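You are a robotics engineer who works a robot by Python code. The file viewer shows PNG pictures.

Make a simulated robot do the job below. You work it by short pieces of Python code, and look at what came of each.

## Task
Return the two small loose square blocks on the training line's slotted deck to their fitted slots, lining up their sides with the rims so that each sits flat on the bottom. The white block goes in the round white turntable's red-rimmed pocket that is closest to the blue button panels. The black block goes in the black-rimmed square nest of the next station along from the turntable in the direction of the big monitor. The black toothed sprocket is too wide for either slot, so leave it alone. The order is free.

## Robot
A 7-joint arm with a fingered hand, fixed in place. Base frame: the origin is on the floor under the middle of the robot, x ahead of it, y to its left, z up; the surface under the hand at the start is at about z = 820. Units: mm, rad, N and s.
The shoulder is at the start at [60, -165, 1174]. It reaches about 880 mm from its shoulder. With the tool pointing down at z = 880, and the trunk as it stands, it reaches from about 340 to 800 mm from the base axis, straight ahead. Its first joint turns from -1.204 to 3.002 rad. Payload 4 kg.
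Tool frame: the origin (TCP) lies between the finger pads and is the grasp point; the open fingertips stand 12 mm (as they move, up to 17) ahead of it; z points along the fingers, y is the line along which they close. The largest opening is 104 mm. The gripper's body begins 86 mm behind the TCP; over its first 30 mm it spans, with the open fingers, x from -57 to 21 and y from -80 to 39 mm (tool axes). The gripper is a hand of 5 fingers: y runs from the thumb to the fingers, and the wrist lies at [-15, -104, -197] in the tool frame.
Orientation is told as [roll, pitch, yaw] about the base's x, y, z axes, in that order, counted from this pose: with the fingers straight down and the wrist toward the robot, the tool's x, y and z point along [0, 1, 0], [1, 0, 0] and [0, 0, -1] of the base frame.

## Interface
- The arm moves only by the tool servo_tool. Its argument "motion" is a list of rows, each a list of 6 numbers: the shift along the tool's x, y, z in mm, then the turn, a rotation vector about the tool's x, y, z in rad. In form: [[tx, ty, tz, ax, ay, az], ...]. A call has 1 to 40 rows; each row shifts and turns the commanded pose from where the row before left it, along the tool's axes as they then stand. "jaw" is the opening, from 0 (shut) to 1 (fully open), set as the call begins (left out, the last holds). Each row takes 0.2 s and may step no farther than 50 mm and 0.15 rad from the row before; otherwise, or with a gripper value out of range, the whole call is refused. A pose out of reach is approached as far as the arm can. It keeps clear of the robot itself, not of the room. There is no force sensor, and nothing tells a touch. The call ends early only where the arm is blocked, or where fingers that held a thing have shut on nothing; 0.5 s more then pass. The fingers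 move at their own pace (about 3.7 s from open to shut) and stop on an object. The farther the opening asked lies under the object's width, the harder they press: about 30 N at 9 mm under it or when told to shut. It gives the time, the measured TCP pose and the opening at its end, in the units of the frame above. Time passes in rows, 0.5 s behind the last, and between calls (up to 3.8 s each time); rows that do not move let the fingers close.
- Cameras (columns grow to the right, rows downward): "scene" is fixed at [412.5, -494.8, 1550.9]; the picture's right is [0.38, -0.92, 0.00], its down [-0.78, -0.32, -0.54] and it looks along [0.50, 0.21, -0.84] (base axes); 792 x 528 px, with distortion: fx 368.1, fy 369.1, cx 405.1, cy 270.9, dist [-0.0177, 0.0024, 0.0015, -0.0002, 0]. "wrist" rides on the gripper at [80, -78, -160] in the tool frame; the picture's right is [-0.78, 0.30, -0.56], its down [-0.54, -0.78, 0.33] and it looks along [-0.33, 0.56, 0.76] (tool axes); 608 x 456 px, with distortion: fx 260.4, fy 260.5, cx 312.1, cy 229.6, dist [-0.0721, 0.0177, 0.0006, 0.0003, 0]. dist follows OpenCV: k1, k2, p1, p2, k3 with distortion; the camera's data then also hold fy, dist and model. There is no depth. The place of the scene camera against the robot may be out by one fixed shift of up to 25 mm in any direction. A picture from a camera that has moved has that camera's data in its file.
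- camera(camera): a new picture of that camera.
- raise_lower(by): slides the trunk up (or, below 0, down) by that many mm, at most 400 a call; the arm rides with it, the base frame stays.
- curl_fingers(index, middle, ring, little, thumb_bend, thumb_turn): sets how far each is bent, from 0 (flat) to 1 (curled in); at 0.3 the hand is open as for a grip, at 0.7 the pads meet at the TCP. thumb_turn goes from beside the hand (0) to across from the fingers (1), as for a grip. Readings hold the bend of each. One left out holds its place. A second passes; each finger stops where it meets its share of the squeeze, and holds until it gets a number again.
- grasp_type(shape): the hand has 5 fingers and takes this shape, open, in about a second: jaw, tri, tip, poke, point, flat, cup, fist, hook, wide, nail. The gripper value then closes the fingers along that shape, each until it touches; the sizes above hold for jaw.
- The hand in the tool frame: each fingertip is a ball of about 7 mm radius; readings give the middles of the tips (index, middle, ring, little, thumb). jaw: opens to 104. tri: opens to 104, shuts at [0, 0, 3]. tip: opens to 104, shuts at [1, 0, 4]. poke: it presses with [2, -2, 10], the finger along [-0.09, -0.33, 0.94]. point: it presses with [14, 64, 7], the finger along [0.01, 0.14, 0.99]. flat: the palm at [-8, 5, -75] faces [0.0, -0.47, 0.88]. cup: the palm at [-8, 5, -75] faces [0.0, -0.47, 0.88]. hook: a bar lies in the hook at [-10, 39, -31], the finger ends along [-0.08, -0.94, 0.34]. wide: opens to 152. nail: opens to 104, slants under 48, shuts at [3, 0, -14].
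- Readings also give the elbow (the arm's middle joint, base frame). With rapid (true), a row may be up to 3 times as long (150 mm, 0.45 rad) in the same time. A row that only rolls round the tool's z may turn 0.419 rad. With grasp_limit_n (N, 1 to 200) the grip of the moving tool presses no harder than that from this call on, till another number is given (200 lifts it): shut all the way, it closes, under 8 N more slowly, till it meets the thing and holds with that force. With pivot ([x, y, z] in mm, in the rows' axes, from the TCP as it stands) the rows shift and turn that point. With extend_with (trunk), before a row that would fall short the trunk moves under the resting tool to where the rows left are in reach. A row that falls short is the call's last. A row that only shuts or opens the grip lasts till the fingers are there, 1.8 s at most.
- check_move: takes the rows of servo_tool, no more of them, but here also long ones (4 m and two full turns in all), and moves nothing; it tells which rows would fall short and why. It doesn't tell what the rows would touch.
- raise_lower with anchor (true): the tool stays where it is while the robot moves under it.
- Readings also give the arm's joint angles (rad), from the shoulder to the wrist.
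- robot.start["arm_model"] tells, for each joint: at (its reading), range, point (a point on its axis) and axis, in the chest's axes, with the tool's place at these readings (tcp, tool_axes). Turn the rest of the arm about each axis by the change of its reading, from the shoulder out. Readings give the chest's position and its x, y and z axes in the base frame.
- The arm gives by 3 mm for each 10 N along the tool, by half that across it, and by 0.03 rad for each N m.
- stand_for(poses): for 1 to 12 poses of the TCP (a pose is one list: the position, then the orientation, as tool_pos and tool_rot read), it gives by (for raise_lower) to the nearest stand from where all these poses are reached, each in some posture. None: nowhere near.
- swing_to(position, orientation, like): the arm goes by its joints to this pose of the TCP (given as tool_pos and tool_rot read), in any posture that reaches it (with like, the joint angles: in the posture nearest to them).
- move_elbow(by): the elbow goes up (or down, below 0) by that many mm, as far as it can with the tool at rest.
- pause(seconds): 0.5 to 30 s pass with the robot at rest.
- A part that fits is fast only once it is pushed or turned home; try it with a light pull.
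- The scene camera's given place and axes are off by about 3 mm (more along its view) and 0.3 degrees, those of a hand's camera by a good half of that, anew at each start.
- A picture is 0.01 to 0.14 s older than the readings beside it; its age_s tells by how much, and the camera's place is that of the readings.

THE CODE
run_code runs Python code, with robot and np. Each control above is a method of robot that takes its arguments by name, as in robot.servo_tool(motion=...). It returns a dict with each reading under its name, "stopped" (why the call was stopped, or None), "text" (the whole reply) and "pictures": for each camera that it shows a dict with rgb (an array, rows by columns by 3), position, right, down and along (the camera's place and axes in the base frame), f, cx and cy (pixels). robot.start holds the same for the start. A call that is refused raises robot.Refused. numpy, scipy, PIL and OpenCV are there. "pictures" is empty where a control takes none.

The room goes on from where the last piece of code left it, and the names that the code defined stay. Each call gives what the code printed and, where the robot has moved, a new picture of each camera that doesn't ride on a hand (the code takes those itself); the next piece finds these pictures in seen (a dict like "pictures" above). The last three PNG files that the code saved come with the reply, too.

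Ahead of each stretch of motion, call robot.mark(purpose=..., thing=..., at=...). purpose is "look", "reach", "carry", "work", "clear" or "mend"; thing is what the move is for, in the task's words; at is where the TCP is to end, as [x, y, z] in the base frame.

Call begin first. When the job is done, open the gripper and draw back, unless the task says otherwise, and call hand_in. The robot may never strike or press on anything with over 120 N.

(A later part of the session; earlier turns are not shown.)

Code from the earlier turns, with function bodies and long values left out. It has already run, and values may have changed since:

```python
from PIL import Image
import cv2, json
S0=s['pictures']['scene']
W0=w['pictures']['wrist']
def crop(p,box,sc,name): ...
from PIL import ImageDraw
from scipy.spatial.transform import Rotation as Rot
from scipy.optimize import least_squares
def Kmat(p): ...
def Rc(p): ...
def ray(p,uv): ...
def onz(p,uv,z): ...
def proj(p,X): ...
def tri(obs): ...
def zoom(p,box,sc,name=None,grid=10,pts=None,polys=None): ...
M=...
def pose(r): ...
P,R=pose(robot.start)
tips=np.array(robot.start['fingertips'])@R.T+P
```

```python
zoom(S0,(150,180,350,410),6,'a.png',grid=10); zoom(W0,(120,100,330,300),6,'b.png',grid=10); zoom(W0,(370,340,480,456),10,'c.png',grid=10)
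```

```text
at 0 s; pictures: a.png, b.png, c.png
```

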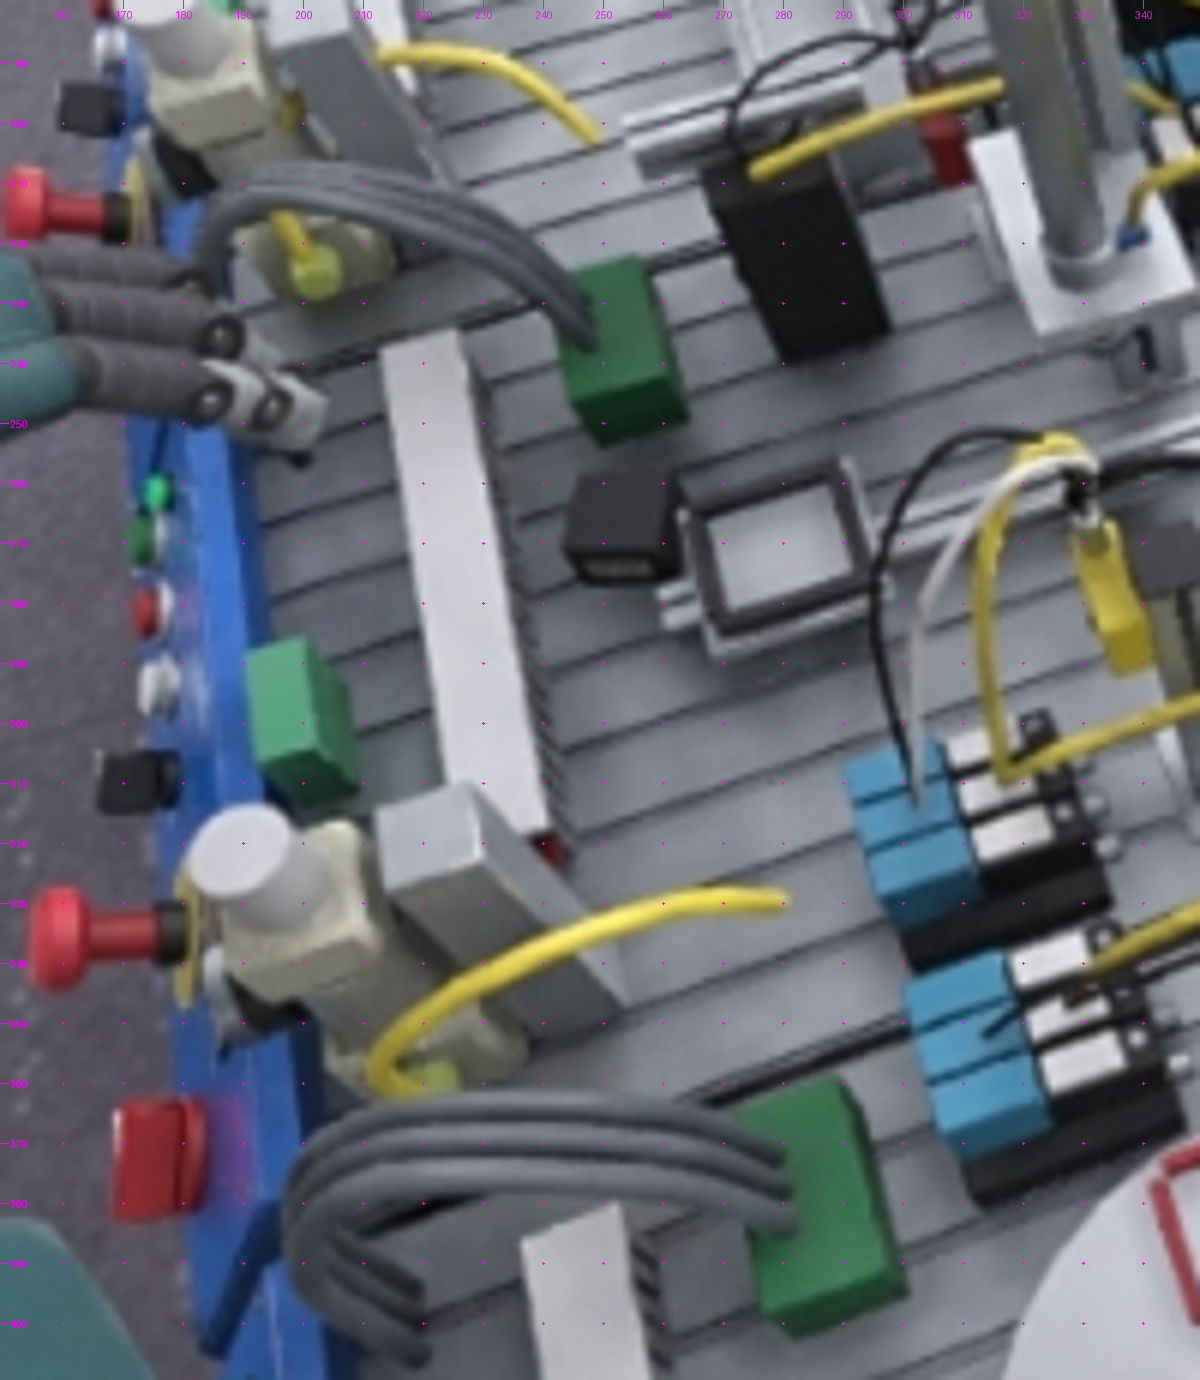

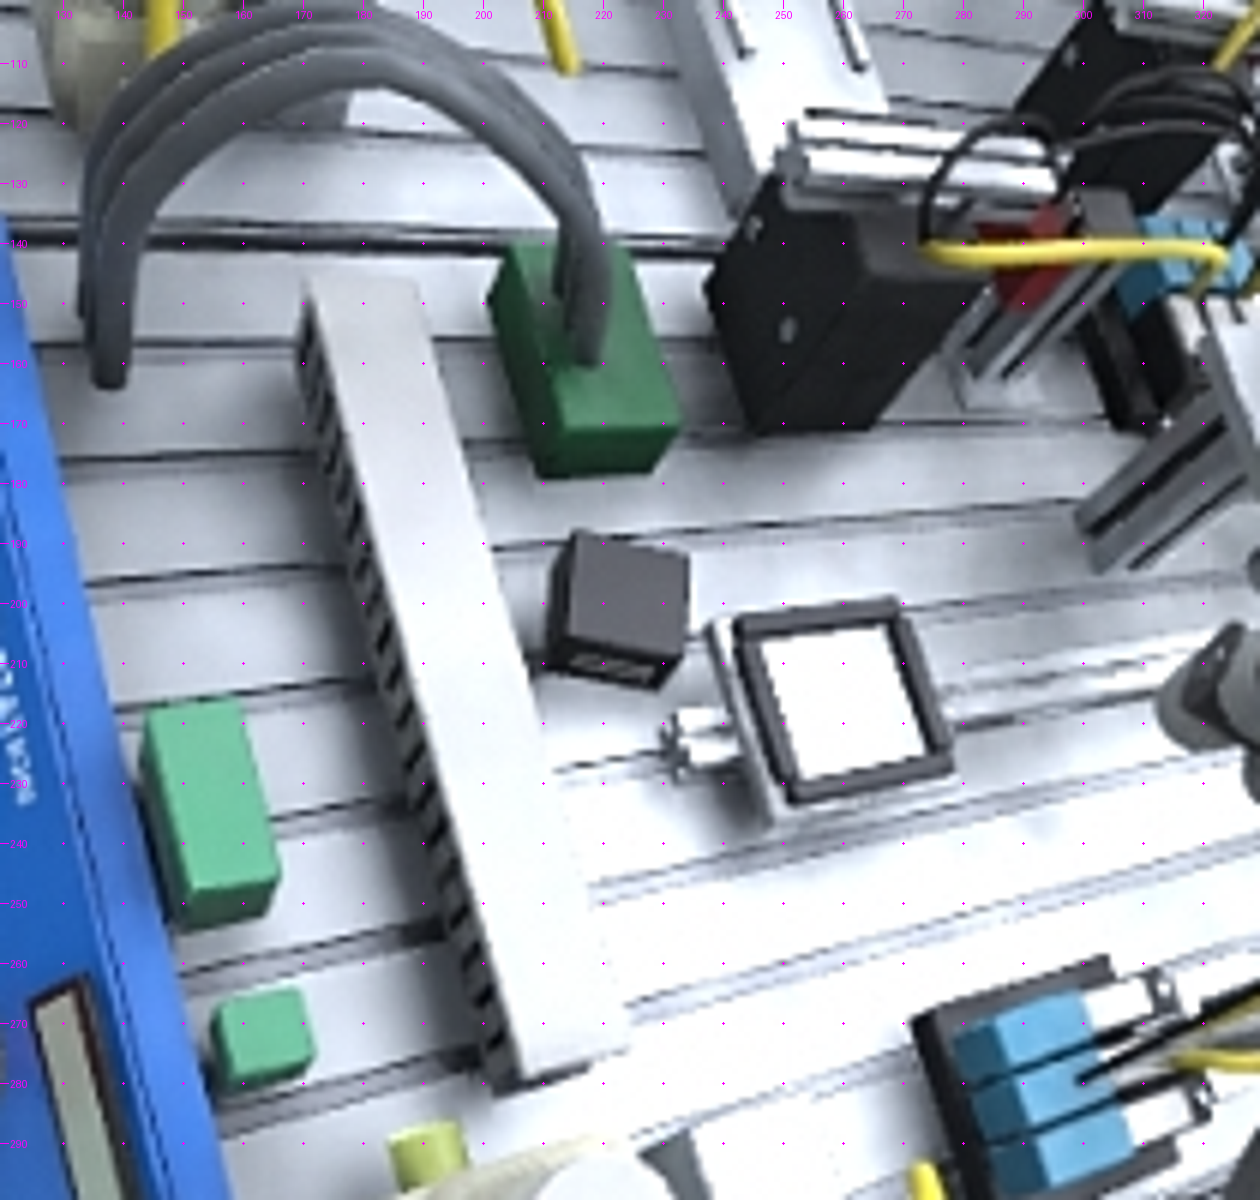

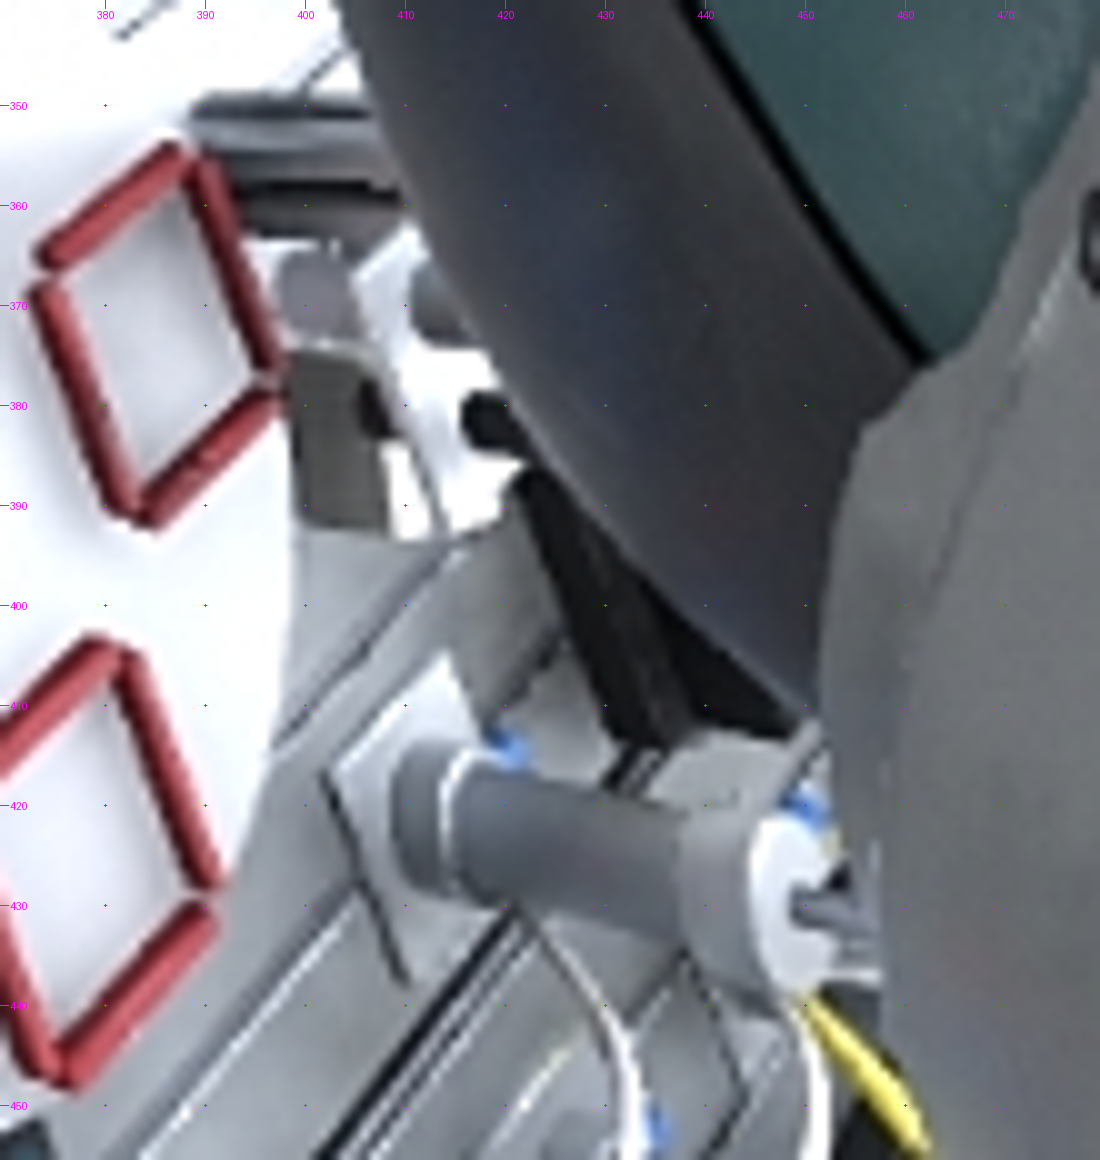

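```python
M.update({
'duct_tl':((213.2,237.7),(171.0,146.5)),
'duct_tr':((225.6,234.3),(188.8,146.5)),
'duct_br':((240.8,317.3),(224.5,274.2)),
'gcon_top_bl':((245.0,246.0),(212.7,170.6)),
'gcon_top_br':((260.3,241.9),(233.0,170.0)),
'gcon_bot_bl':((249.6,254.0),(209.0,179.0)),
'gcon_bot_br':((264.4,249.6),(228.2,178.0)),
'gbox_top_bl':((193.8,306.5),(150.7,247.6)),
'gbox_top_br':((202.5,304.0),(166.0,245.3)),
'gbox_top_tr':((199.9,285.6),(159.0,215.5)),
'gbox_top_tl':((190.5,288.5),(143.5,217.0)),
'bbox_bot_bl':((280.0,239.7),(245.3,172.0)),
'bbox_bot_br':((298.0,234.3),(264.2,171.0)),
'blk_bot_bl':((246.6,277.0),(210.2,211.0)),
'blk_bot_br':((262.0,276.7),(229.2,214.7)),
'hose_end':((249.3,202.8),(214.3,111.3)),
'cyl2_plate_tl':((452.6,467.4),(402.3,416.8)),
'cyl2_plate_tr':((476.8,456.3),(414.2,404.8)),
'cyl2_top':((479.2,472.0),(449.5,430.0)),
'wh_top_bl':((454.3,435.2),(408.8,393.2)),
'wh_bot_bl':((452.8,437.3),(399.3,391.8)),
'splate_tl':((391.8,383.0),(405.0,367.0)),
'splate_bl':((402.8,410.0),(414.0,393.0)),
})
keys=list(M)
def adj(p,dp,dr):
    q=dict(p); Rm=Rot.from_rotvec(dr).as_matrix()
    q['position']=np.array(p['position'])+dp
    for k in('right','down','along'): q[k]=Rm@np.array(p[k])
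    return q
X0=np.array([tri([(S0,M[k][0]),(W0,M[k][1])])[0] for k in keys])
pk=[i for i,k in enumerate(keys) if k[0]=='p' and k[1] in '1234']
dk=[i for i,k in enumerate(keys) if '_bot_' in k]
def res(x):
    S=adj(S0,x[0:3],x[3:6]); W=adj(W0,x[6:9],x[9:12]); X=x[14:].reshape(-1,3)
    r=[((proj(S,X)-np.array([M[k][0] for k in keys]))/0.5).ravel(),((proj(W,X)-np.array([M[k][1] for k in keys]))/0.5).ravel(),
       x[0:3]/14,x[3:6]/0.004,x[6:9]/1.5,x[9:12]/0.003,(X[pk,2]-x[12])/0.5,(X[dk,2]-x[13])/0.5,[(x[13]-820)/5],
       ((proj(S,tips[[4]])-[[124.5,310]])/2).ravel()]
    return np.concatenate(r)
sol=least_squares(res,np.r_[np.zeros(12),860,820,X0.ravel()],loss='soft_l1',x_scale='jac')
x=sol.x; print(x[:3],x[3:6]*57.3,x[6:9],x[9:12]*57.3,x[12:14],sol.cost)
Sa=adj(S0,x[0:3],x[3:6]); Wa=adj(W0,x[6:9],x[9:12]); X=x[14:].reshape(-1,3)
U=np.array([1,-1,0])/2**.5; V=np.array([1,1,0])/2**.5
def uv(X): X=np.array(X); return np.stack([X@U,X@V,X[...,2]],-1)
for k,p in zip(keys,X): print(k,p,uv(p),proj(Sa,p)[0]-M[k][0],proj(Wa,p)[0]-M[k][1])
print(proj(Sa,tips))
```

```text
[-9.64 10.05 12.1 ] [0.   0.04 0.04] [0.25 0.05 0.01] [-0.03  0.02 -0.01] [863.22 820.54] 13.83963856851953
blk_tl [712.96  53.41 846.53] [466.37 541.9  846.53] [ 0.   -0.04] [-0.01  0.03]
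blk_tr [728.85  21.63 844.99] [500.08 530.67 844.99] [ 0.01 -0.15] [-0.04  0.11]
blk_br [697.45   6.42 843.19] [488.63 497.71 843.19] [ 0.04 -0.35] [-0.09  0.24]
blk_bl [680.81  37.92 845.45] [454.6  508.22 845.45] [ 0.01 -0.09] [-0.02  0.06]
nest_in_bl [676.75 -42.98 854.22] [508.93 448.14 854.22] [-0.06  0.41] [ 0.1  -0.28]
nest_in_br [712.97 -76.66 853.07] [558.35 449.94 853.07] [-0.04  0.32] [ 0.09 -0.24]
nest_out_tr [755.8  -41.27 854.35] [563.62 505.25 854.35] [ 0.02 -0.19] [-0.05  0.15]
plate_bl [663.19 -43.45 850.28] [499.67 438.22 850.28] [-0.06  0.41] [ 0.1  -0.28]
p1_tl [ 456.15 -294.5   863.09] [530.79 114.3  863.09] [-0.3 -0. ] [ 0.38 -0.04]
p1_tr [ 490.63 -328.14  863.1 ] [578.96 114.9  863.1 ] [-0.09 -0.35] [0.18 0.3 ]
p1_br [ 456.41 -364.01  863.32] [580.13  65.34 863.32] [ 0.21 -0.07] [-0.29  0.1 ]
p1_bl [ 421.06 -329.11  863.29] [530.45  65.01 863.29] [-0.03  0.33] [-0.04 -0.3 ]
p2_bl [ 517.09 -328.81  863.29] [598.14 133.13 863.29] [0.09 0.09] [-0.13 -0.07]
p2_br [ 551.73 -364.06  863.24] [647.56 132.7  863.24] [ 0.04 -0.02] [-0.05  0.02]
p3_tl [ 551.27 -389.46  863.08] [665.2  114.42 863.08] [-0.17 -0.21] [0.33 0.18]
p3_bl [ 516.57 -424.8   863.26] [665.65  64.89 863.26] [-0.04  0.26] [ 0.01 -0.29]
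p3_br [ 551.47 -459.51  863.28] [714.87  65.02 863.28] [ 0.15 -0.14] [-0.25  0.19]
p4_tl [ 455.64 -389.91  863.04] [597.89  46.48 863.04] [-0.21 -0.2 ] [0.45 0.17]
p4_tr [ 490.62 -423.74  863.21] [646.55  47.29 863.21] [ 0.1  -0.32] [-0.08  0.38]
p4_br [ 456.11 -459.03  863.35] [647.1   -2.06 863.35] [ 0.28 -0.13] [-0.54  0.19]
p4_bl [ 420.85 -424.65  863.35] [597.86  -2.69 863.35] [0.06 0.26] [-0.2  -0.26]
duct_tl [725.56 152.91 859.34] [404.93 621.17 859.34] [-0.02  0.44] [ 0.08 -0.25]
duct_tr [746.3  131.73 859.82] [434.56 620.86 859.82] [-0.    0.09] [ 0.02 -0.06]
duct_br [577.55 -35.56 857.28] [433.53 383.24 857.28] [-0.08  0.29] [ 0.08 -0.2 ]
gcon_top_bl [740.59  75.84 847.74] [470.04 577.3  847.74] [-0.01  0.21] [ 0.05 -0.15]
gcon_top_br [764.73  46.61 851.89] [507.79 573.7  851.89] [ 0.02 -0.43] [-0.09  0.28]
gcon_bot_bl [737.92  73.8  820.43] [469.6  573.98 820.43] [-0.56 -0.16] [0.31 0.08]
gcon_bot_br [764.47  46.27 820.56] [507.85 573.28 820.56] [ 0.11 -0.39] [-0.17  0.28]
gbox_top_bl [560.57  79.01 850.73] [340.51 452.25 850.73] [-0.11  0.4 ] [ 0.1  -0.23]
gbox_top_br [573.11  63.06 854.48] [360.66 449.84 854.48] [ 0.04 -0.14] [-0.04  0.09]
gbox_top_tr [607.43  96.9  857.03] [361.   498.04 857.03] [ 0.04 -0.17] [-0.05  0.11]
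gbox_top_tl [593.69 112.87 855.26] [339.99 499.61 855.26] [ 0.03 -0.11] [-0.03  0.07]
bbox_bot_bl [803.76  25.59 820.61] [550.25 586.44 820.61] [0.26 0.4 ] [-0.14 -0.25]
bbox_bot_br [836.81  -7.1  820.61] [596.74 586.69 820.61] [0.25 0.17] [-0.19 -0.11]
blk_bot_bl [679.84  38.64 820.58] [453.4  508.04 820.58] [ 0.17 -0.02] [-0.14  0.03]
blk_bot_br [694.79   5.66 820.54] [487.28 495.29 820.54] [ 0.03 -0.13] [-0.05  0.1 ]
hose_end [857.14 143.19 856.5 ] [504.84 707.34 856.5 ] [-0.01 -0.19] [-0.04  0.13]
cyl2_plate_tl [ 488.7  -540.65  822.65] [727.86 -36.73 822.65] [-0.02  0.04] [ 0.02 -0.05]
cyl2_plate_tr [ 521.99 -575.1   825.16] [775.76 -37.55 825.16] [-0.03  0.07] [ 0.04 -0.09]
cyl2_top [ 488.11 -573.98  915.15] [751.01 -60.72 915.15] [ 0.07 -0.16] [-0.08  0.21]
wh_top_bl [ 536.27 -525.12  845.56] [750.52   7.88 845.56] [ 0.01 -0.03] [-0.02  0.04]
wh_bot_bl [ 536.23 -524.8   820.43] [750.26   8.09 820.43] [-0.18  0.  ] [ 0.44 -0.03]
splate_tl [ 557.3  -395.62  932.39] [673.82 114.33 932.39] [ 0.03 -0.07] [-0.03  0.08]
splate_bl [ 523.24 -429.99  931.36] [674.03  65.94 931.36] [-0.15  0.51] [ 0.17 -0.67]
[[180.78 244.94]
 [190.27 248.01]
 [198.5  250.09]
 [199.43 246.75]
 [124.32 309.34]]
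at 0 s; pictures: none, as the robot has not moved
```

```python
def xyz(u,v,z): return U*u+V*v+np.array([0,0,z])
wh=np.array([onz(Sa,q,845.5) for q in [(453.3,414),(473.5,413.6),(475,435.6),(454.3,435.2)]]); print(uv(wh),wh.mean(0),uv(wh.mean(0)))
for n,q,z in [('cyl1 plate tl',(469.8,394.2),823.5),('cyl1 plate bl',(481.2,417.3),823.5),('cyl1 top',(499.5,381.5),915),('cyl1 base',(487.3,400),824),
  ('valve tl',(495.5,435),820.5),('valve blue',(504,429),860),('valve blue2',(514,448),860),('splate br',(449.5,391),932)]:
    print(n,uv(onz(Sa,q,z)))
for z in (940,950,960,970): print('post top',uv(onz(Sa,(447,368.5),z)))
for z in (1080,1100,1120,1140): print('tall post top',uv(onz(Sa,(420,224),z)))
print('tall base',uv(onz(Sa,(415,322),820.5)))
for n,a,b in [('knob',(190.3,321),(220.3,305.5)),('redtop',(313.5,156),(423,133)),('arch',(205,211),(176,108)),('greybox',(220.5,319),(256,296))]:
    Xq,e=tri([(Sa,a),(Wa,b)]); print(n,uv(Xq),e)
R0=np.array([[0,1,0],[1,0,0],[0,0,-1.]]).T
def Rof(yaw,roll=0,pitch=0): return Rot.from_euler('xyz',[roll,pitch,yaw]).as_matrix()@R0
def eul(R): return Rot.from_matrix(R@R0.T).as_euler('xyz')
def rows_for(P,R,poses):
    out=[]
    for p,r in poses:
        out.append([float(a) for a in np.r_[R.T@(np.array(p)-P),Rot.from_matrix(R.T@r).as_rotvec()]]); P=np.array(p,float); R=r
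    return out
d=np.radians
plan=[([705,30,940],Rof(d(26.5))),([705,30,843],Rof(d(26.5))),([711,-42,900],Rof(d(45))),([711,-42,873],Rof(d(45))),([711,-42,1000],Rof(d(45))),
 ([520,-300,1080],Rof(d(-15))),([559,-535,1040],Rof(d(-68))),([559,-535,843],Rof(d(-68))),([559,-535,1000],Rof(d(-68))),([456,-329,1000],Rof(d(-45))),([456,-329,883],Rof(d(-45)))]
print(robot.check_move(motion=rows_for(P,R,plan))['text'])
```

```text
[[764.95  41.26 845.5 ]
 [799.98  27.56 845.5 ]
 [784.71  -7.   845.5 ]
 [750.47   7.87 845.5 ]] [ 560.35 -535.7   845.5 ] [775.03  17.43 845.5 ]
cyl1 plate tl [815.62  65.18 823.5 ]
cyl1 plate bl [815.68  18.61 823.5 ]
cyl1 top [850.78  49.38 915.  ]
cyl1 base [841.93  42.22 824.  ]
valve tl [826.11 -18.98 820.5 ]
valve blue [834.53 -18.2  860.  ]
valve blue2 [834.89 -51.74 860.  ]
splate br [758.84  64.87 932.  ]
post top [769.87  99.13 940.  ]
post top [767.59  96.61 950.  ]
post top [765.31  94.09 960.  ]
post top [763.02  91.57 970.  ]
tall post top [ 803.87  304.81 1080.  ]
tall post top [ 796.58  289.79 1100.  ]
tall post top [ 789.28  274.77 1120.  ]
tall post top [ 781.98  259.75 1140.  ]
tall base [777.26 249.43 820.5 ]
knob [380.35 338.09 971.61] [np.float64(1.2409406892348462), np.float64(1.2409406892351078)]
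redtop [ 674.25  472.2  1133.92] [np.float64(1.2531686423354682), np.float64(1.253168642335353)]
arch [413.18 659.02 912.58] [np.float64(0.9018277878021884), np.float64(0.9018277878022156)]
greybox [428.11 332.2  959.27] [np.float64(1.717750356084545), np.float64(1.7177503560845468)]
would fall short: row 3, 4, 5, 6 (row 3: joint 7 at its end (1 is at the shoulder); short by 44.0 mm and 0.157 rad; another posture of the arm reaches the last pose; with extend_with the robot looks for a place from which the rows are in reach)
fingertips at the last pose, as now bent (base frame): [[501.0, -365.0, 881.0], [490.0, -377.0, 880.0], [478.0, -390.0, 884.0], [466.0, -399.0, 903.0], [414.0, -286.0, 882.0]]
at 0 s; pictures: scene
```

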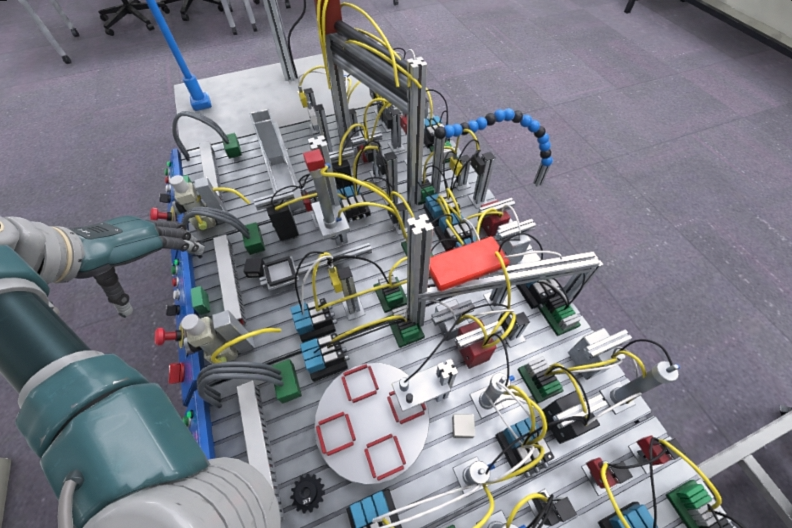

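```python
AM=robot.start['arm_model']
def fk(q,chest=None):
    cp=np.array(robot.start['chest position'] if chest is None else chest); CA=np.array(robot.start['chest axes']).T
    Rm=np.eye(3); t=np.zeros(3); pts=[]
    for i in range(7):
        a=np.array(AM['axis'][i]); p=np.array(AM['point'][i]); pts.append(Rm@p+t)
        Ri=Rot.from_rotvec(a/np.linalg.norm(a)*(q[i]-AM['at'][i])).as_matrix()
        t=Rm@(p-Ri@p)+t; Rm=Rm@Ri
    return CA@(Rm@np.array(AM['tcp'])+t)+cp, CA@Rm@np.array(AM['tool_axes']).T, np.array(pts)@CA.T+cp
lo,hi=np.array(AM['range']).T
def ik(p,r,q0,chest=None):
    def f(q):
        a,b,_=fk(q,chest); return np.r_[a-p,300*Rot.from_matrix(b.T@r).as_rotvec(),1.0*(q-q0)]
    return least_squares(f,np.clip(q0,lo+1e-3,hi-1e-3),bounds=(lo,hi)).x
plan=[([705,30,940],Rof(d(26.5))),([705,30,843],Rof(d(26.5))),([705,30,900],Rof(d(26.5))),([711,-42,900],Rof(d(-45))),([711,-42,873],Rof(d(-45))),([690,-42,1000],Rof(d(-45))),
 ([520,-300,1060],Rof(d(-55))),([559,-535,1040],Rof(d(-68))),([559,-535,843],Rof(d(-68))),([559,-535,1000],Rof(d(-68))),([456,-329,1000],Rof(d(-45))),([456,-329,883],Rof(d(-45)))]
print(robot.check_move(motion=rows_for(P,R,plan))['text'])
q=np.array(robot.start['joint angles'])
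for p,r in plan:
    q=ik(np.array(p,float),r,q); a,b,pts=fk(q); print(p,q,'elbow',pts[3],'wrist',pts[5],np.linalg.norm(a-p).round(1))
```

```text
every row is in reach
fingertips at the last pose, as now bent (base frame): [[501.0, -365.0, 881.0], [490.0, -377.0, 880.0], [478.0, -389.0, 884.0], [466.0, -399.0, 903.0], [414.0, -286.0, 882.0]]
[705, 30, 940] [ 1.53  0.32 -1.61  1.15 -1.87  0.91 -2.67] elbow [ 388.79 -252.92 1159.66] wrist [ 618.25  -30.09 1137.25] 0.0
[705, 30, 843] [ 1.38  0.28 -1.67  1.06 -1.95  0.76 -2.65] elbow [ 386.07 -239.7  1110.63] wrist [ 618.26  -30.09 1040.25] 0.0
[705, 30, 900] [ 1.47  0.31 -1.64  1.12 -1.91  0.85 -2.65] elbow [ 388.18 -249.34 1139.62] wrist [ 618.26  -30.09 1097.25] 0.0
[711, -42, 900] [ 1.51  0.15 -1.74  0.98 -2.17  1.45 -1.43] elbow [ 398.24 -197.04 1152.39] wrist [ 626.58   21.2  1097.29] 0.0
[711, -42, 873] [ 1.47  0.14 -1.75  0.94 -2.19  1.42 -1.42] elbow [ 397.37 -192.51 1138.07] wrist [ 626.57   21.2  1070.29] 0.0
[690, -42, 1000] [ 1.67  0.22 -1.67  1.14 -2.09  1.62 -1.45] elbow [ 394.67 -220.15 1205.76] wrist [ 605.57   21.2  1197.29] 0.0
[520, -300, 1060] [ 1.82  1.08 -1.62  1.96 -2.04  1.83 -1.42] elbow [ 231.95 -456.82 1217.73] wrist [ 447.84 -223.09 1257.29] 0.0
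[559, -535, 1040] [ 1.78  1.23 -1.67  1.41 -2.15  1.54 -1.8 ] elbow [ 189.43 -479.94 1200.97] wrist [ 505.95 -443.83 1237.28] 0.0
[559, -535, 843] [ 1.44  1.18 -1.8   1.34 -2.24  1.16 -1.52] elbow [ 206.23 -472.59 1150.41] wrist [ 505.97 -443.84 1040.29] 0.0
[559, -535, 1000] [ 1.7   1.24 -1.68  1.42 -2.17  1.47 -1.75] elbow [ 187.63 -481.42 1189.47] wrist [ 505.96 -443.84 1197.28] 0.0
[456, -329, 1000] [ 1.73  1.37 -1.66  2.23 -2.15  1.64 -1.53] elbow [ 147.55 -494.94 1186.72] wrist [ 371.57 -265.8  1197.29] 0.0
[456, -329, 883] [ 1.5   1.33 -1.82  2.18 -2.42  1.43 -1.35] elbow [ 159.4  -491.54 1162.87] wrist [ 371.58 -265.79 1080.29] 0.0
at 0 s; pictures: scene
```

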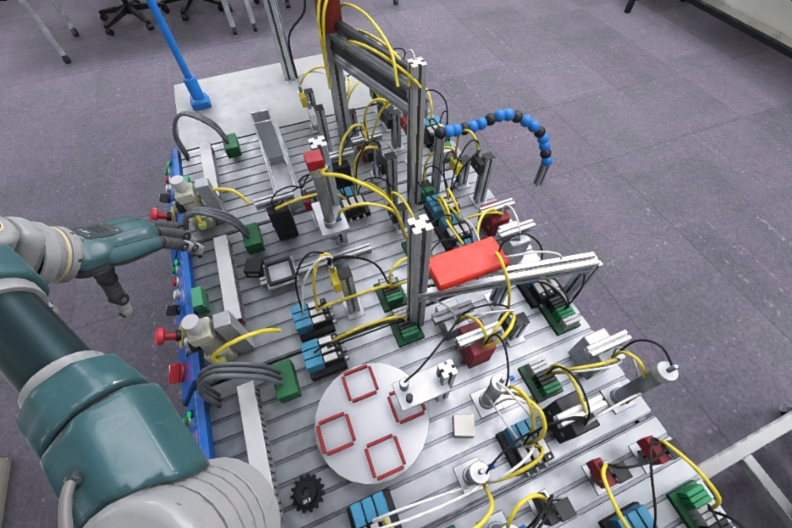

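```python
from scipy.special import comb
CP,CR=np.array([520,-50,1121.]),Rof(0)
CP,CR=pose(robot.start)
def bez(ctrl,t):
    ctrl=np.array(ctrl,float); n=len(ctrl)-1
    return sum(comb(n,i)*((1-t)**(n-i)*t**i)[:,None]*ctrl[i] for i in range(n+1))
def path(ctrl,R1,n,rot=(0,1),P0=None,Ra=None):
    P0=CP if P0 is None else P0; Ra=CR if Ra is None else Ra
    D=bez([P0]+list(ctrl),np.linspace(0,1,400)); L=np.r_[0,np.cumsum(np.linalg.norm(np.diff(D,axis=0),axis=1))]
    t=np.arange(1,n+1)/n; s=0.25*t+0.75*(3*t**2-2*t**3)
    ps=np.stack([np.interp(s*L[-1],L,D[:,k]) for k in range(3)],1)
    rv=Rot.from_matrix(Ra.T@R1).as_rotvec(); a=np.clip((t-rot[0])/(rot[1]-rot[0]),0,1); a=0.4*a+0.6*(3*a**2-2*a**3)
    return [(p,Ra@Rot.from_rotvec(rv*k).as_matrix()) for p,k in zip(ps,a)]
def stats(poses):
    m=np.array(rows_for(CP,CR,poses)); return np.linalg.norm(m[:,:3],axis=1).max(),np.linalg.norm(m[:,3:],axis=1).max()
def go(poses,**kw):
    global CP,CR,last
    last=robot.servo_tool(motion=rows_for(CP,CR,poses),**kw)
    CP,CR=np.array(poses[-1][0],float),poses[-1][1]
    print(last['text']); print('cmd',CP,eul(CR).round(4).tolist(),'stopped',last['stopped'])
    return last
def snap():
    w=robot.camera(camera='wrist'); s=robot.camera(camera='scene')
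    return w['pictures']['wrist'],adj(s['pictures']['scene'],SX[:3],SX[3:6])
SX=x[:6].copy()
robot.mark(purpose='reach',thing='black block',at=[704,31,845])
r=robot.grasp_type(shape='tri'); print(r['text'])
ps=path([[640,5,1090],[704,31,1000],[704,31,915]],Rof(d(26.5)),10,rot=(0,0.9)); print(stats(ps))
go(ps,jaw=0.56)
W1,S1=snap(); r1=last
crop(W1,(0,0,608,456),2,'a.png'); zoom(S1,(130,170,330,330),6,'b.png',grid=20)
```

```text
time_s: 0.9
tool_pos: [520.1, -50.0, 1121.3]
tool_rot: [0.002, 0.002, -0.001]
opening: 102.4
shape: tri
bend: [0.31, 0.3, 0.92, 0.92, 0.3, 0.97]
fingertips: [[8.6, 58.0, 2.8], [-8.4, 58.7, 4.1], [-24.5, -8.0, -50.1], [-37.0, -9.1, -56.2], [0.9, -58.3, 1.6]]
joint angles: [1.932, 0.684, -1.536, 1.983, -1.831, 1.527, -1.843]
elbow: [321.6, -364.6, 1273.5]
trunk travel left (down, up): [-669.0, 241.0]
chest position: [2.8, -3.7, 1175.0]
chest axes: [[1.0, -0.0001, -0.0025], [0.0001, 1.0, 0.0022], [0.0025, -0.0022, 1.0]]
(np.float64(42.18775661405651), np.float64(0.06676253260325091))
time_s: 4.0
tool_pos: [703.8, 32.8, 917.0]
tool_rot: [0.002, -0.003, 0.459]
opening: 56.4
shape: tri
bend: [0.48, 0.48, 0.95, 0.96, 0.49, 1.0]
fingertips: [[7.6, 35.8, 3.6], [-9.6, 36.3, 4.3], [-25.2, -7.2, -54.9], [-36.2, -8.7, -61.7], [0.0, -36.6, 3.0]]
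joint angles: [1.494, 0.318, -1.625, 1.169, -1.918, 0.881, -2.621]
elbow: [388.5, -249.6, 1146.9]
joints allow a turn about the tool's z of: [1.571, -0.175]
trunk travel left (down, up): [-669.0, 241.0]
chest position: [2.7, -2.5, 1175.4]
chest axes: [[1.0, 0.0, -0.0034], [0.0, 1.0, 0.0016], [0.0034, -0.0016, 1.0]]
cmd [704.  31. 915.] [0.0, 0.0, 0.4625] stopped None
at 4 s; pictures: scene, a.png, b.png
```

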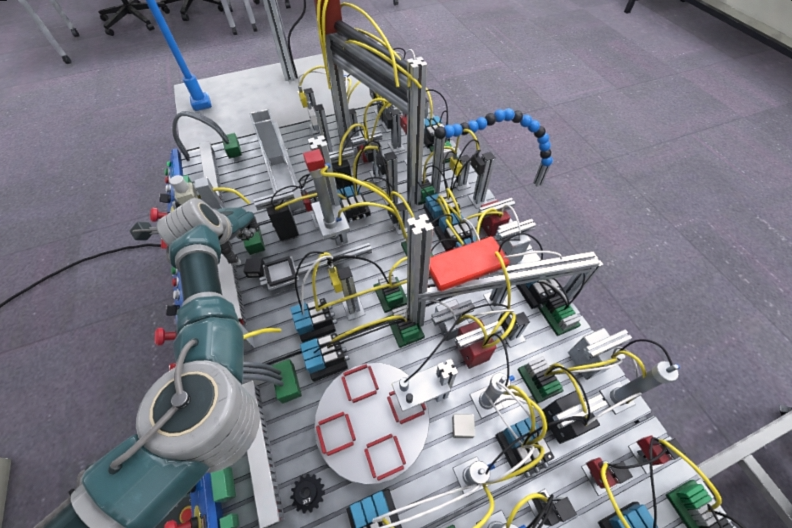

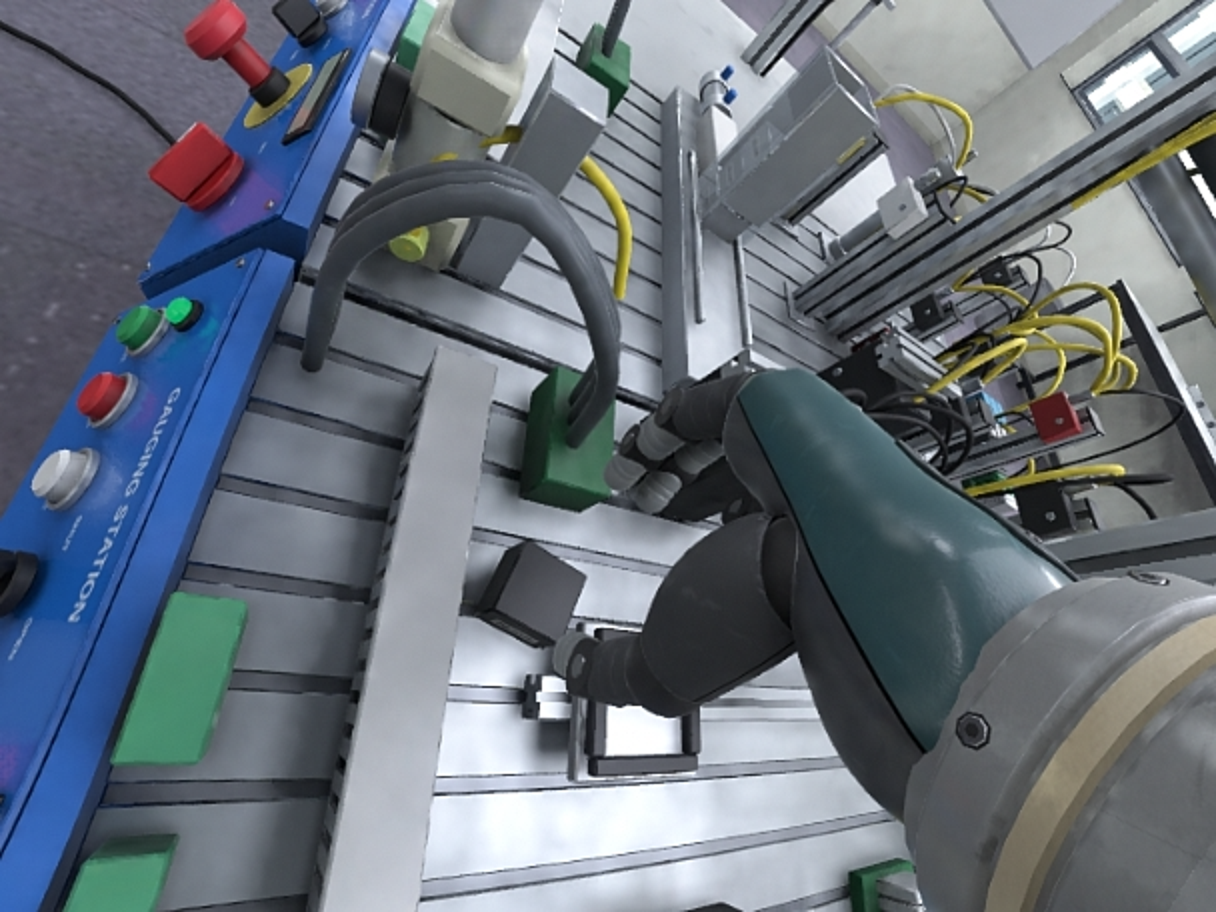

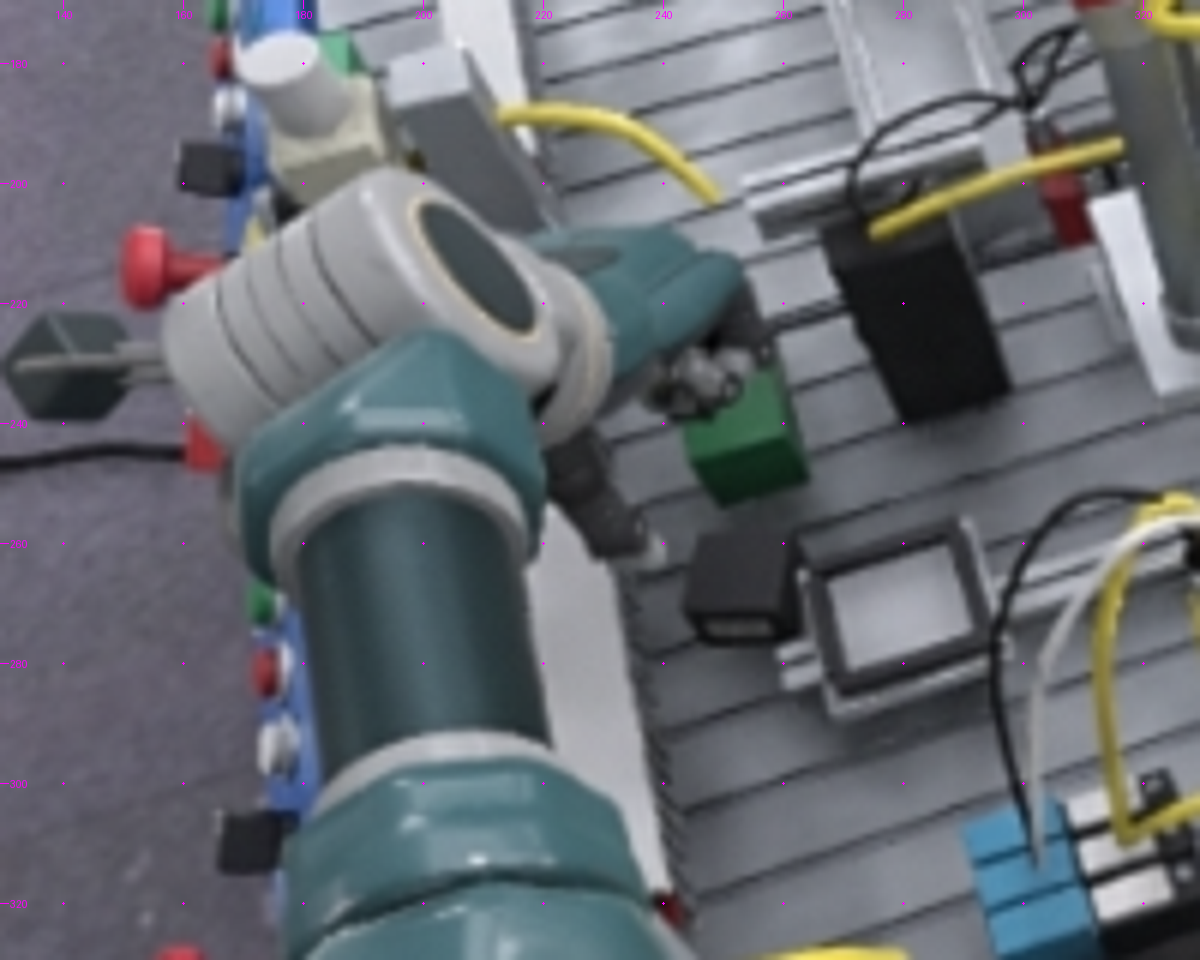

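```python
def sq(c,yaw,s,z):
    a=np.array([np.cos(yaw),np.sin(yaw),0]); b=np.array([-np.sin(yaw),np.cos(yaw),0]); c=np.array([c[0],c[1],z],float)
    return np.array([c+(i*a+j*b)*s/2 for i,j in((1,1),(1,-1),(-1,-1),(-1,1))])
bc=xyz(477.4,519.6,0); print(bc)
zoom(W1,(230,255,360,400),8,'a.png',polys=[proj(W1,sq(bc,d(26.5),35.3,z)) for z in(820.5,845.5)]+[proj(W1,sq(xyz(533,473,0),d(45),46,854))])
zoom(W1,(230,260,305,335),16,'b.png'); zoom(W1,(275,305,360,400),13,'c.png')
print({k:v for k,v in W1.items() if k!='rgb'})
```

```text
[704.99  29.84   0.  ]
{'position': array([ 597.4,   71.3, 1076.5]), 'right': array([ 0.61, -0.57,  0.56]), 'down': array([-0.46, -0.82, -0.34]), 'along': array([ 0.65, -0.05, -0.76]), 'f': 260.4, 'cx': 312.1, 'cy': 229.6, 'fy': 260.5, 'dist': array([-0.07,  0.02,  0.  ,  0.  ,  0.  ]), 'model': 'radial', 'age_s': 0.033}
at 4 s; pictures: a.png, b.png, c.png
```

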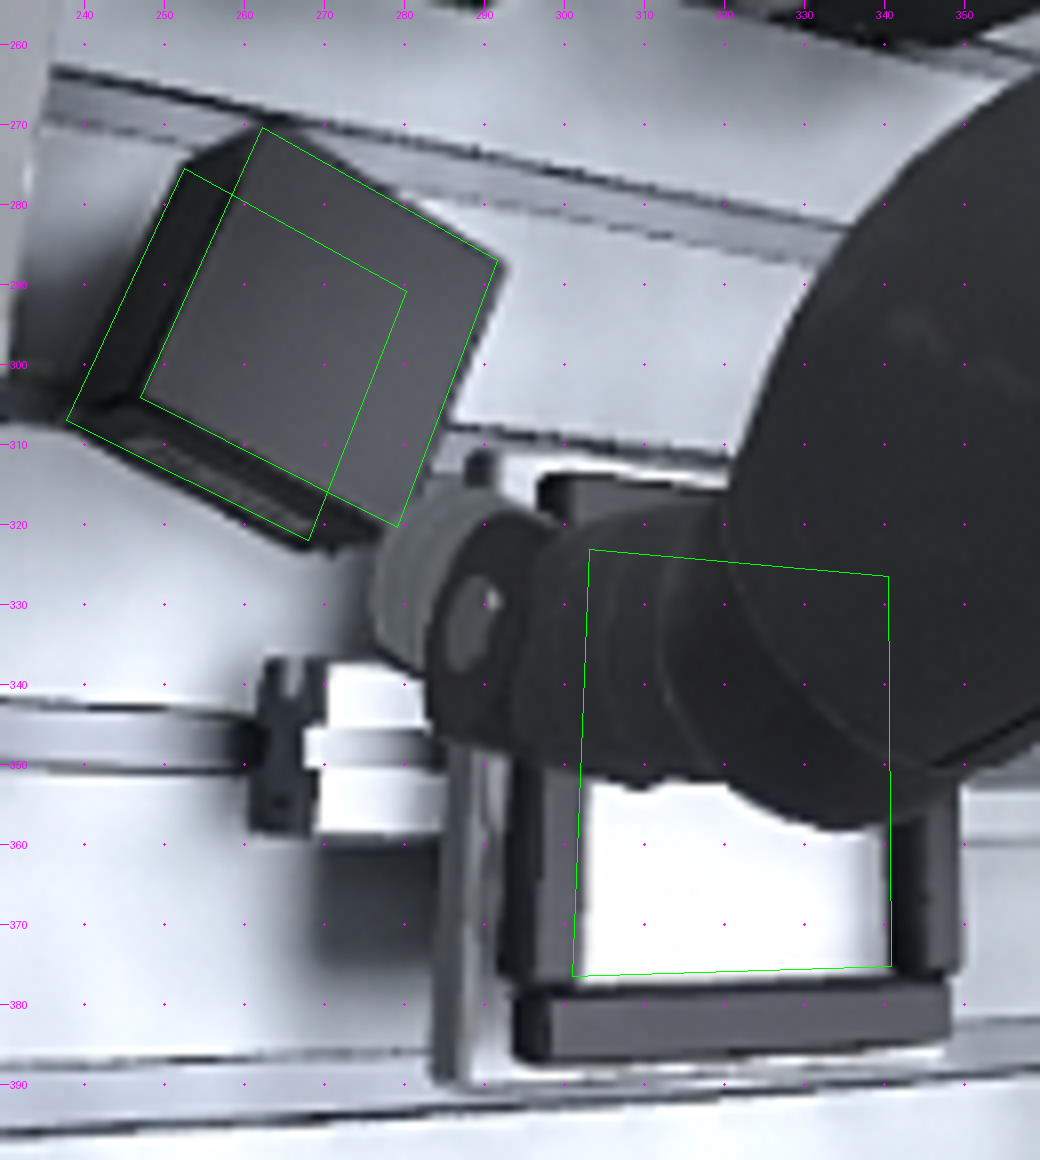

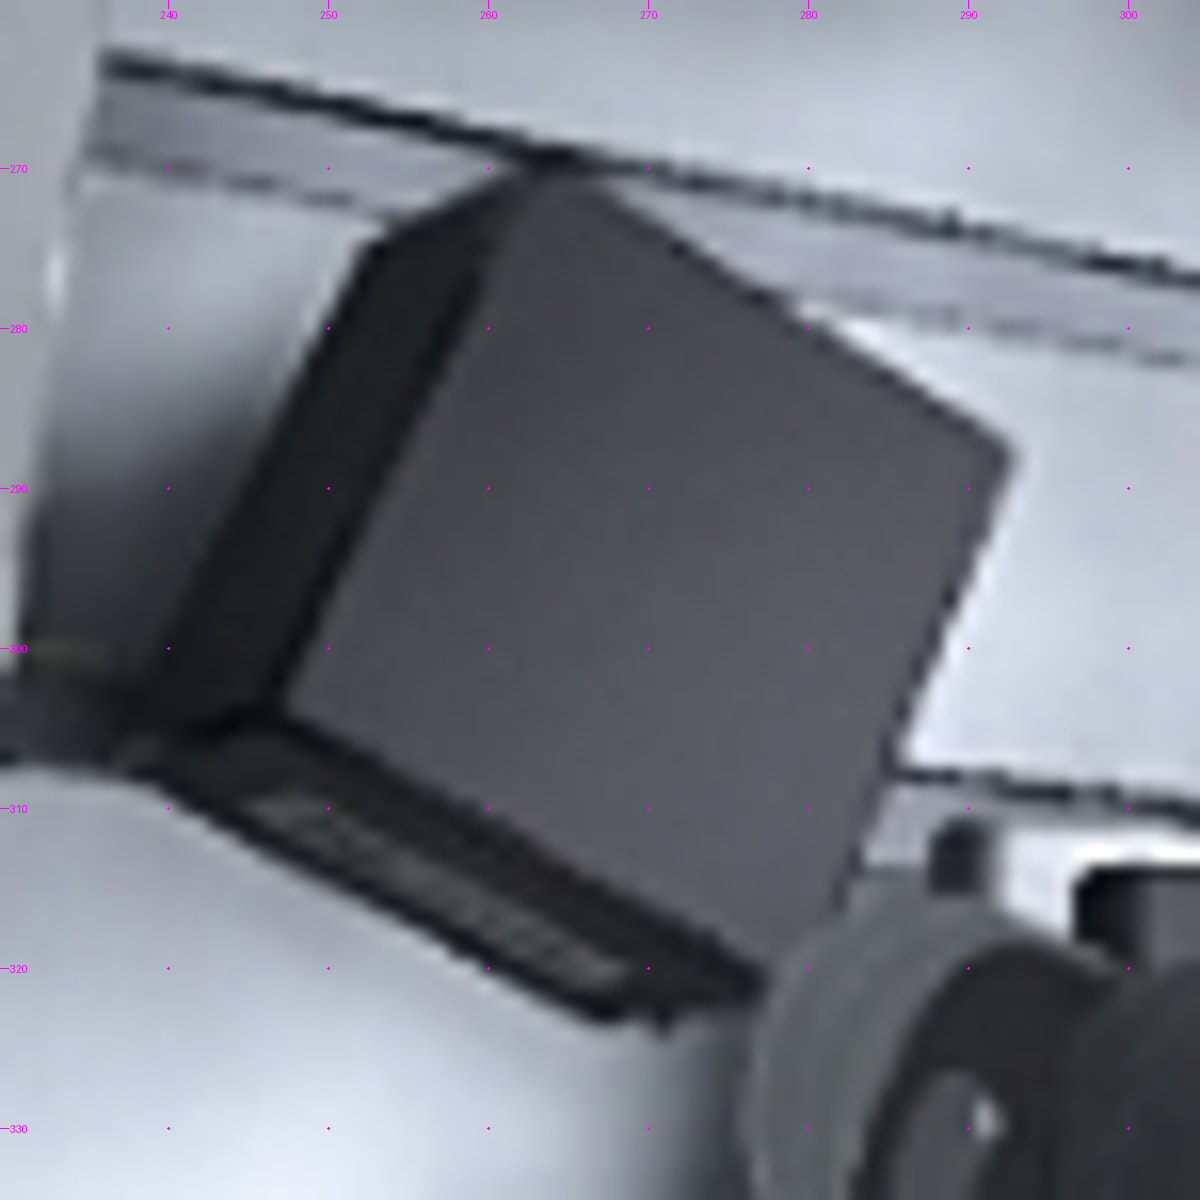

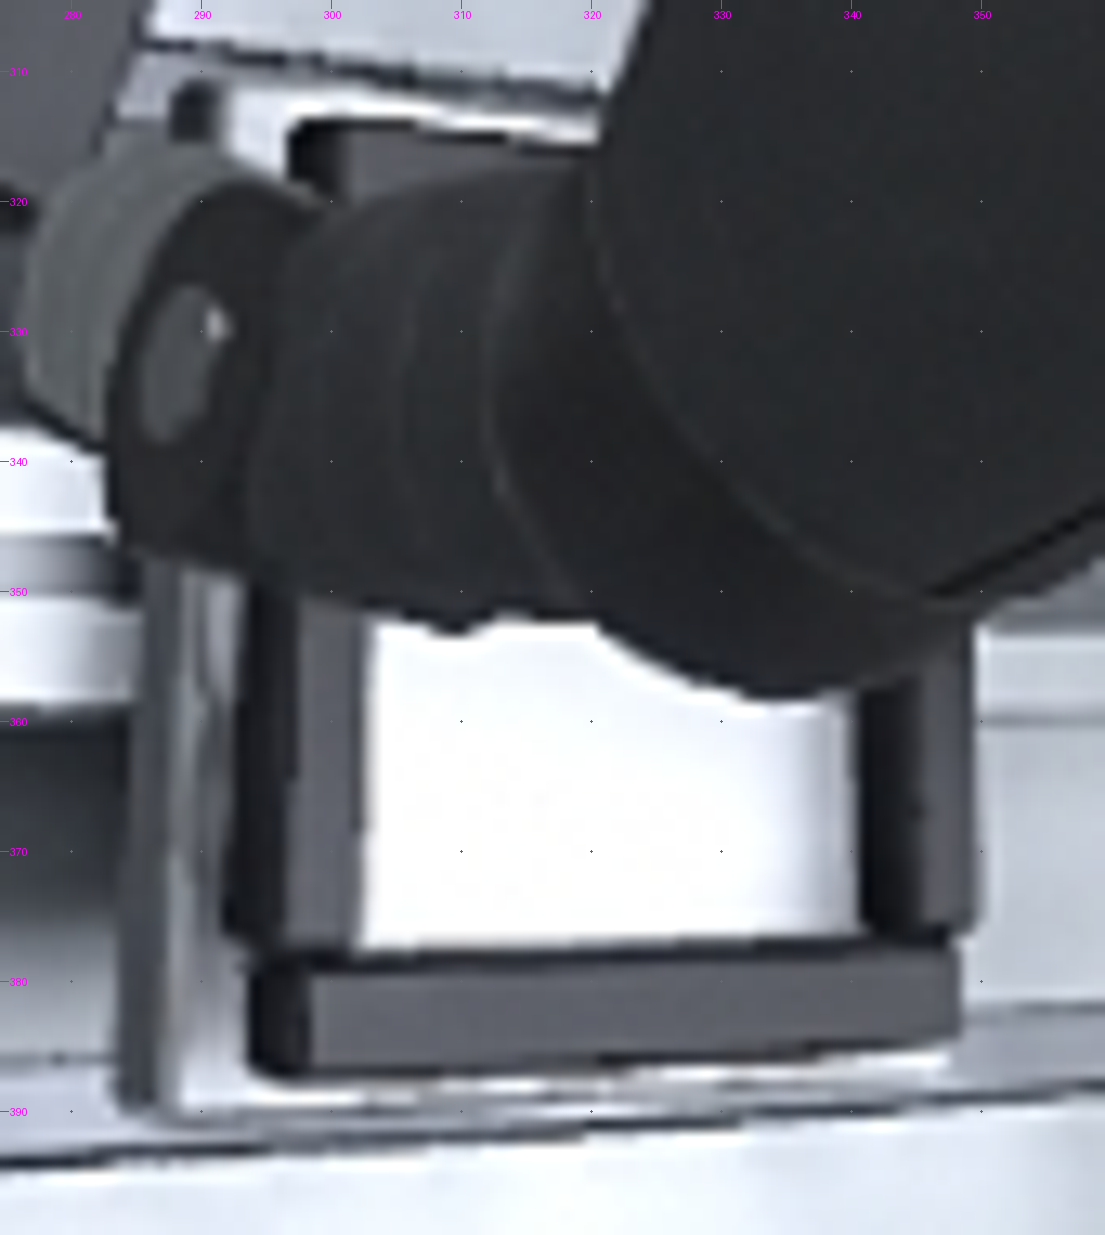

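```python
for n,obs in {'bar -v, outer -u top':[(W1,(298.3,387.3)),(W0,(252.5,232.8)),(Sa,(268.8,283.8))],
 'bar -v, outer +u top':[(W1,(348.3,384.8)),(W0,(278.7,227.2))],
 'bar +v, outer -u top':[(W1,(301.3,313.6)),(W0,(243.2,201.7))],
 'bar -v, outer -u bot':[(W1,(293.6,386.8)),(W0,(251.2,234)),(Sa,(269.5,286.0))],
 'plate bl top':[(W1,(287.0,390.8)),(W0,(249.3,236.6)),(Sa,(268,287.5))],
 'blk tr':[(W1,(293.1,287.6)),(W0,M['blk_tr'][1]),(Sa,M['blk_tr'][0])],
 'blk bl':[(W1,(247,303.8)),(W0,M['blk_bl'][1]),(Sa,M['blk_bl'][0])],
 'blk tl':[(W1,(263,269.5)),(W0,M['blk_tl'][1]),(Sa,M['blk_tl'][0])],
 'blk bot br':[(W1,(268,324)),(W0,M['blk_bot_br'][1]),(Sa,M['blk_bot_br'][0])],
 'rail end':[(W1,(270.3,337.3)),(W0,(232.4,217.7)),(Sa,(258.7,277.8))],
 'gcon':[(W1,(270,238.5)),(W0,M['gcon_top_bl'][1])],
 }.items():
    Xq,e=tri(obs); print(n,uv(Xq),np.array(e))
for z in (854,856,858):
    print(z,[uv(onz(W1,q,z))[:2] for q in [(302.3,370),(345.3,370),(320,378.3),(320,386.2),(310,314.5),(297,370),(349.5,370)]])
```

```text
bar -v, outer -u top [504.6  442.2  857.98] [0.45 0.9  0.54]
bar -v, outer +u top [559.9  442.07 859.97] [0.12 0.12]
bar +v, outer -u top [505.38 504.24 857.32] [0.03 0.03]
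bar -v, outer -u bot [504.14 441.66 850.97] [0.35 0.19 0.27]
plate bl top [499.47 438.69 849.64] [0.54 0.69 0.99]
blk tr [500.23 530.28 845.87] [0.86 0.73 0.54]
blk bl [454.69 508.59 845.18] [0.47 0.13 0.35]
blk tl [466.38 542.47 846.05] [0.34 0.13 0.23]
blk bot br [487.5  495.2  821.09] [0.87 0.57 0.54]
rail end [483.37 481.99 839.05] [0.41 0.44 0.77]
gcon [464.11 569.72 861.05] [0.01 0.01]
854 [array([510.99, 455.4 ]), array([561.62, 454.68]), array([530.74, 448.13]), array([530.89, 441.53]), array([517.42, 504.79]), array([505.42, 455.45]), array([567.17, 454.58])]
856 [array([509.74, 455.56]), array([559.92, 454.84]), array([529.31, 448.35]), array([529.46, 441.82]), array([516.11, 504.5 ]), array([504.22, 455.61]), array([565.42, 454.74])]
858 [array([508.49, 455.71]), array([558.21, 455.01]), array([527.88, 448.57]), array([528.03, 442.1 ]), array([514.8 , 504.22]), array([503.03, 455.76]), array([563.66, 454.9 ])]
at 4 s; pictures: none, as the robot has not moved
```

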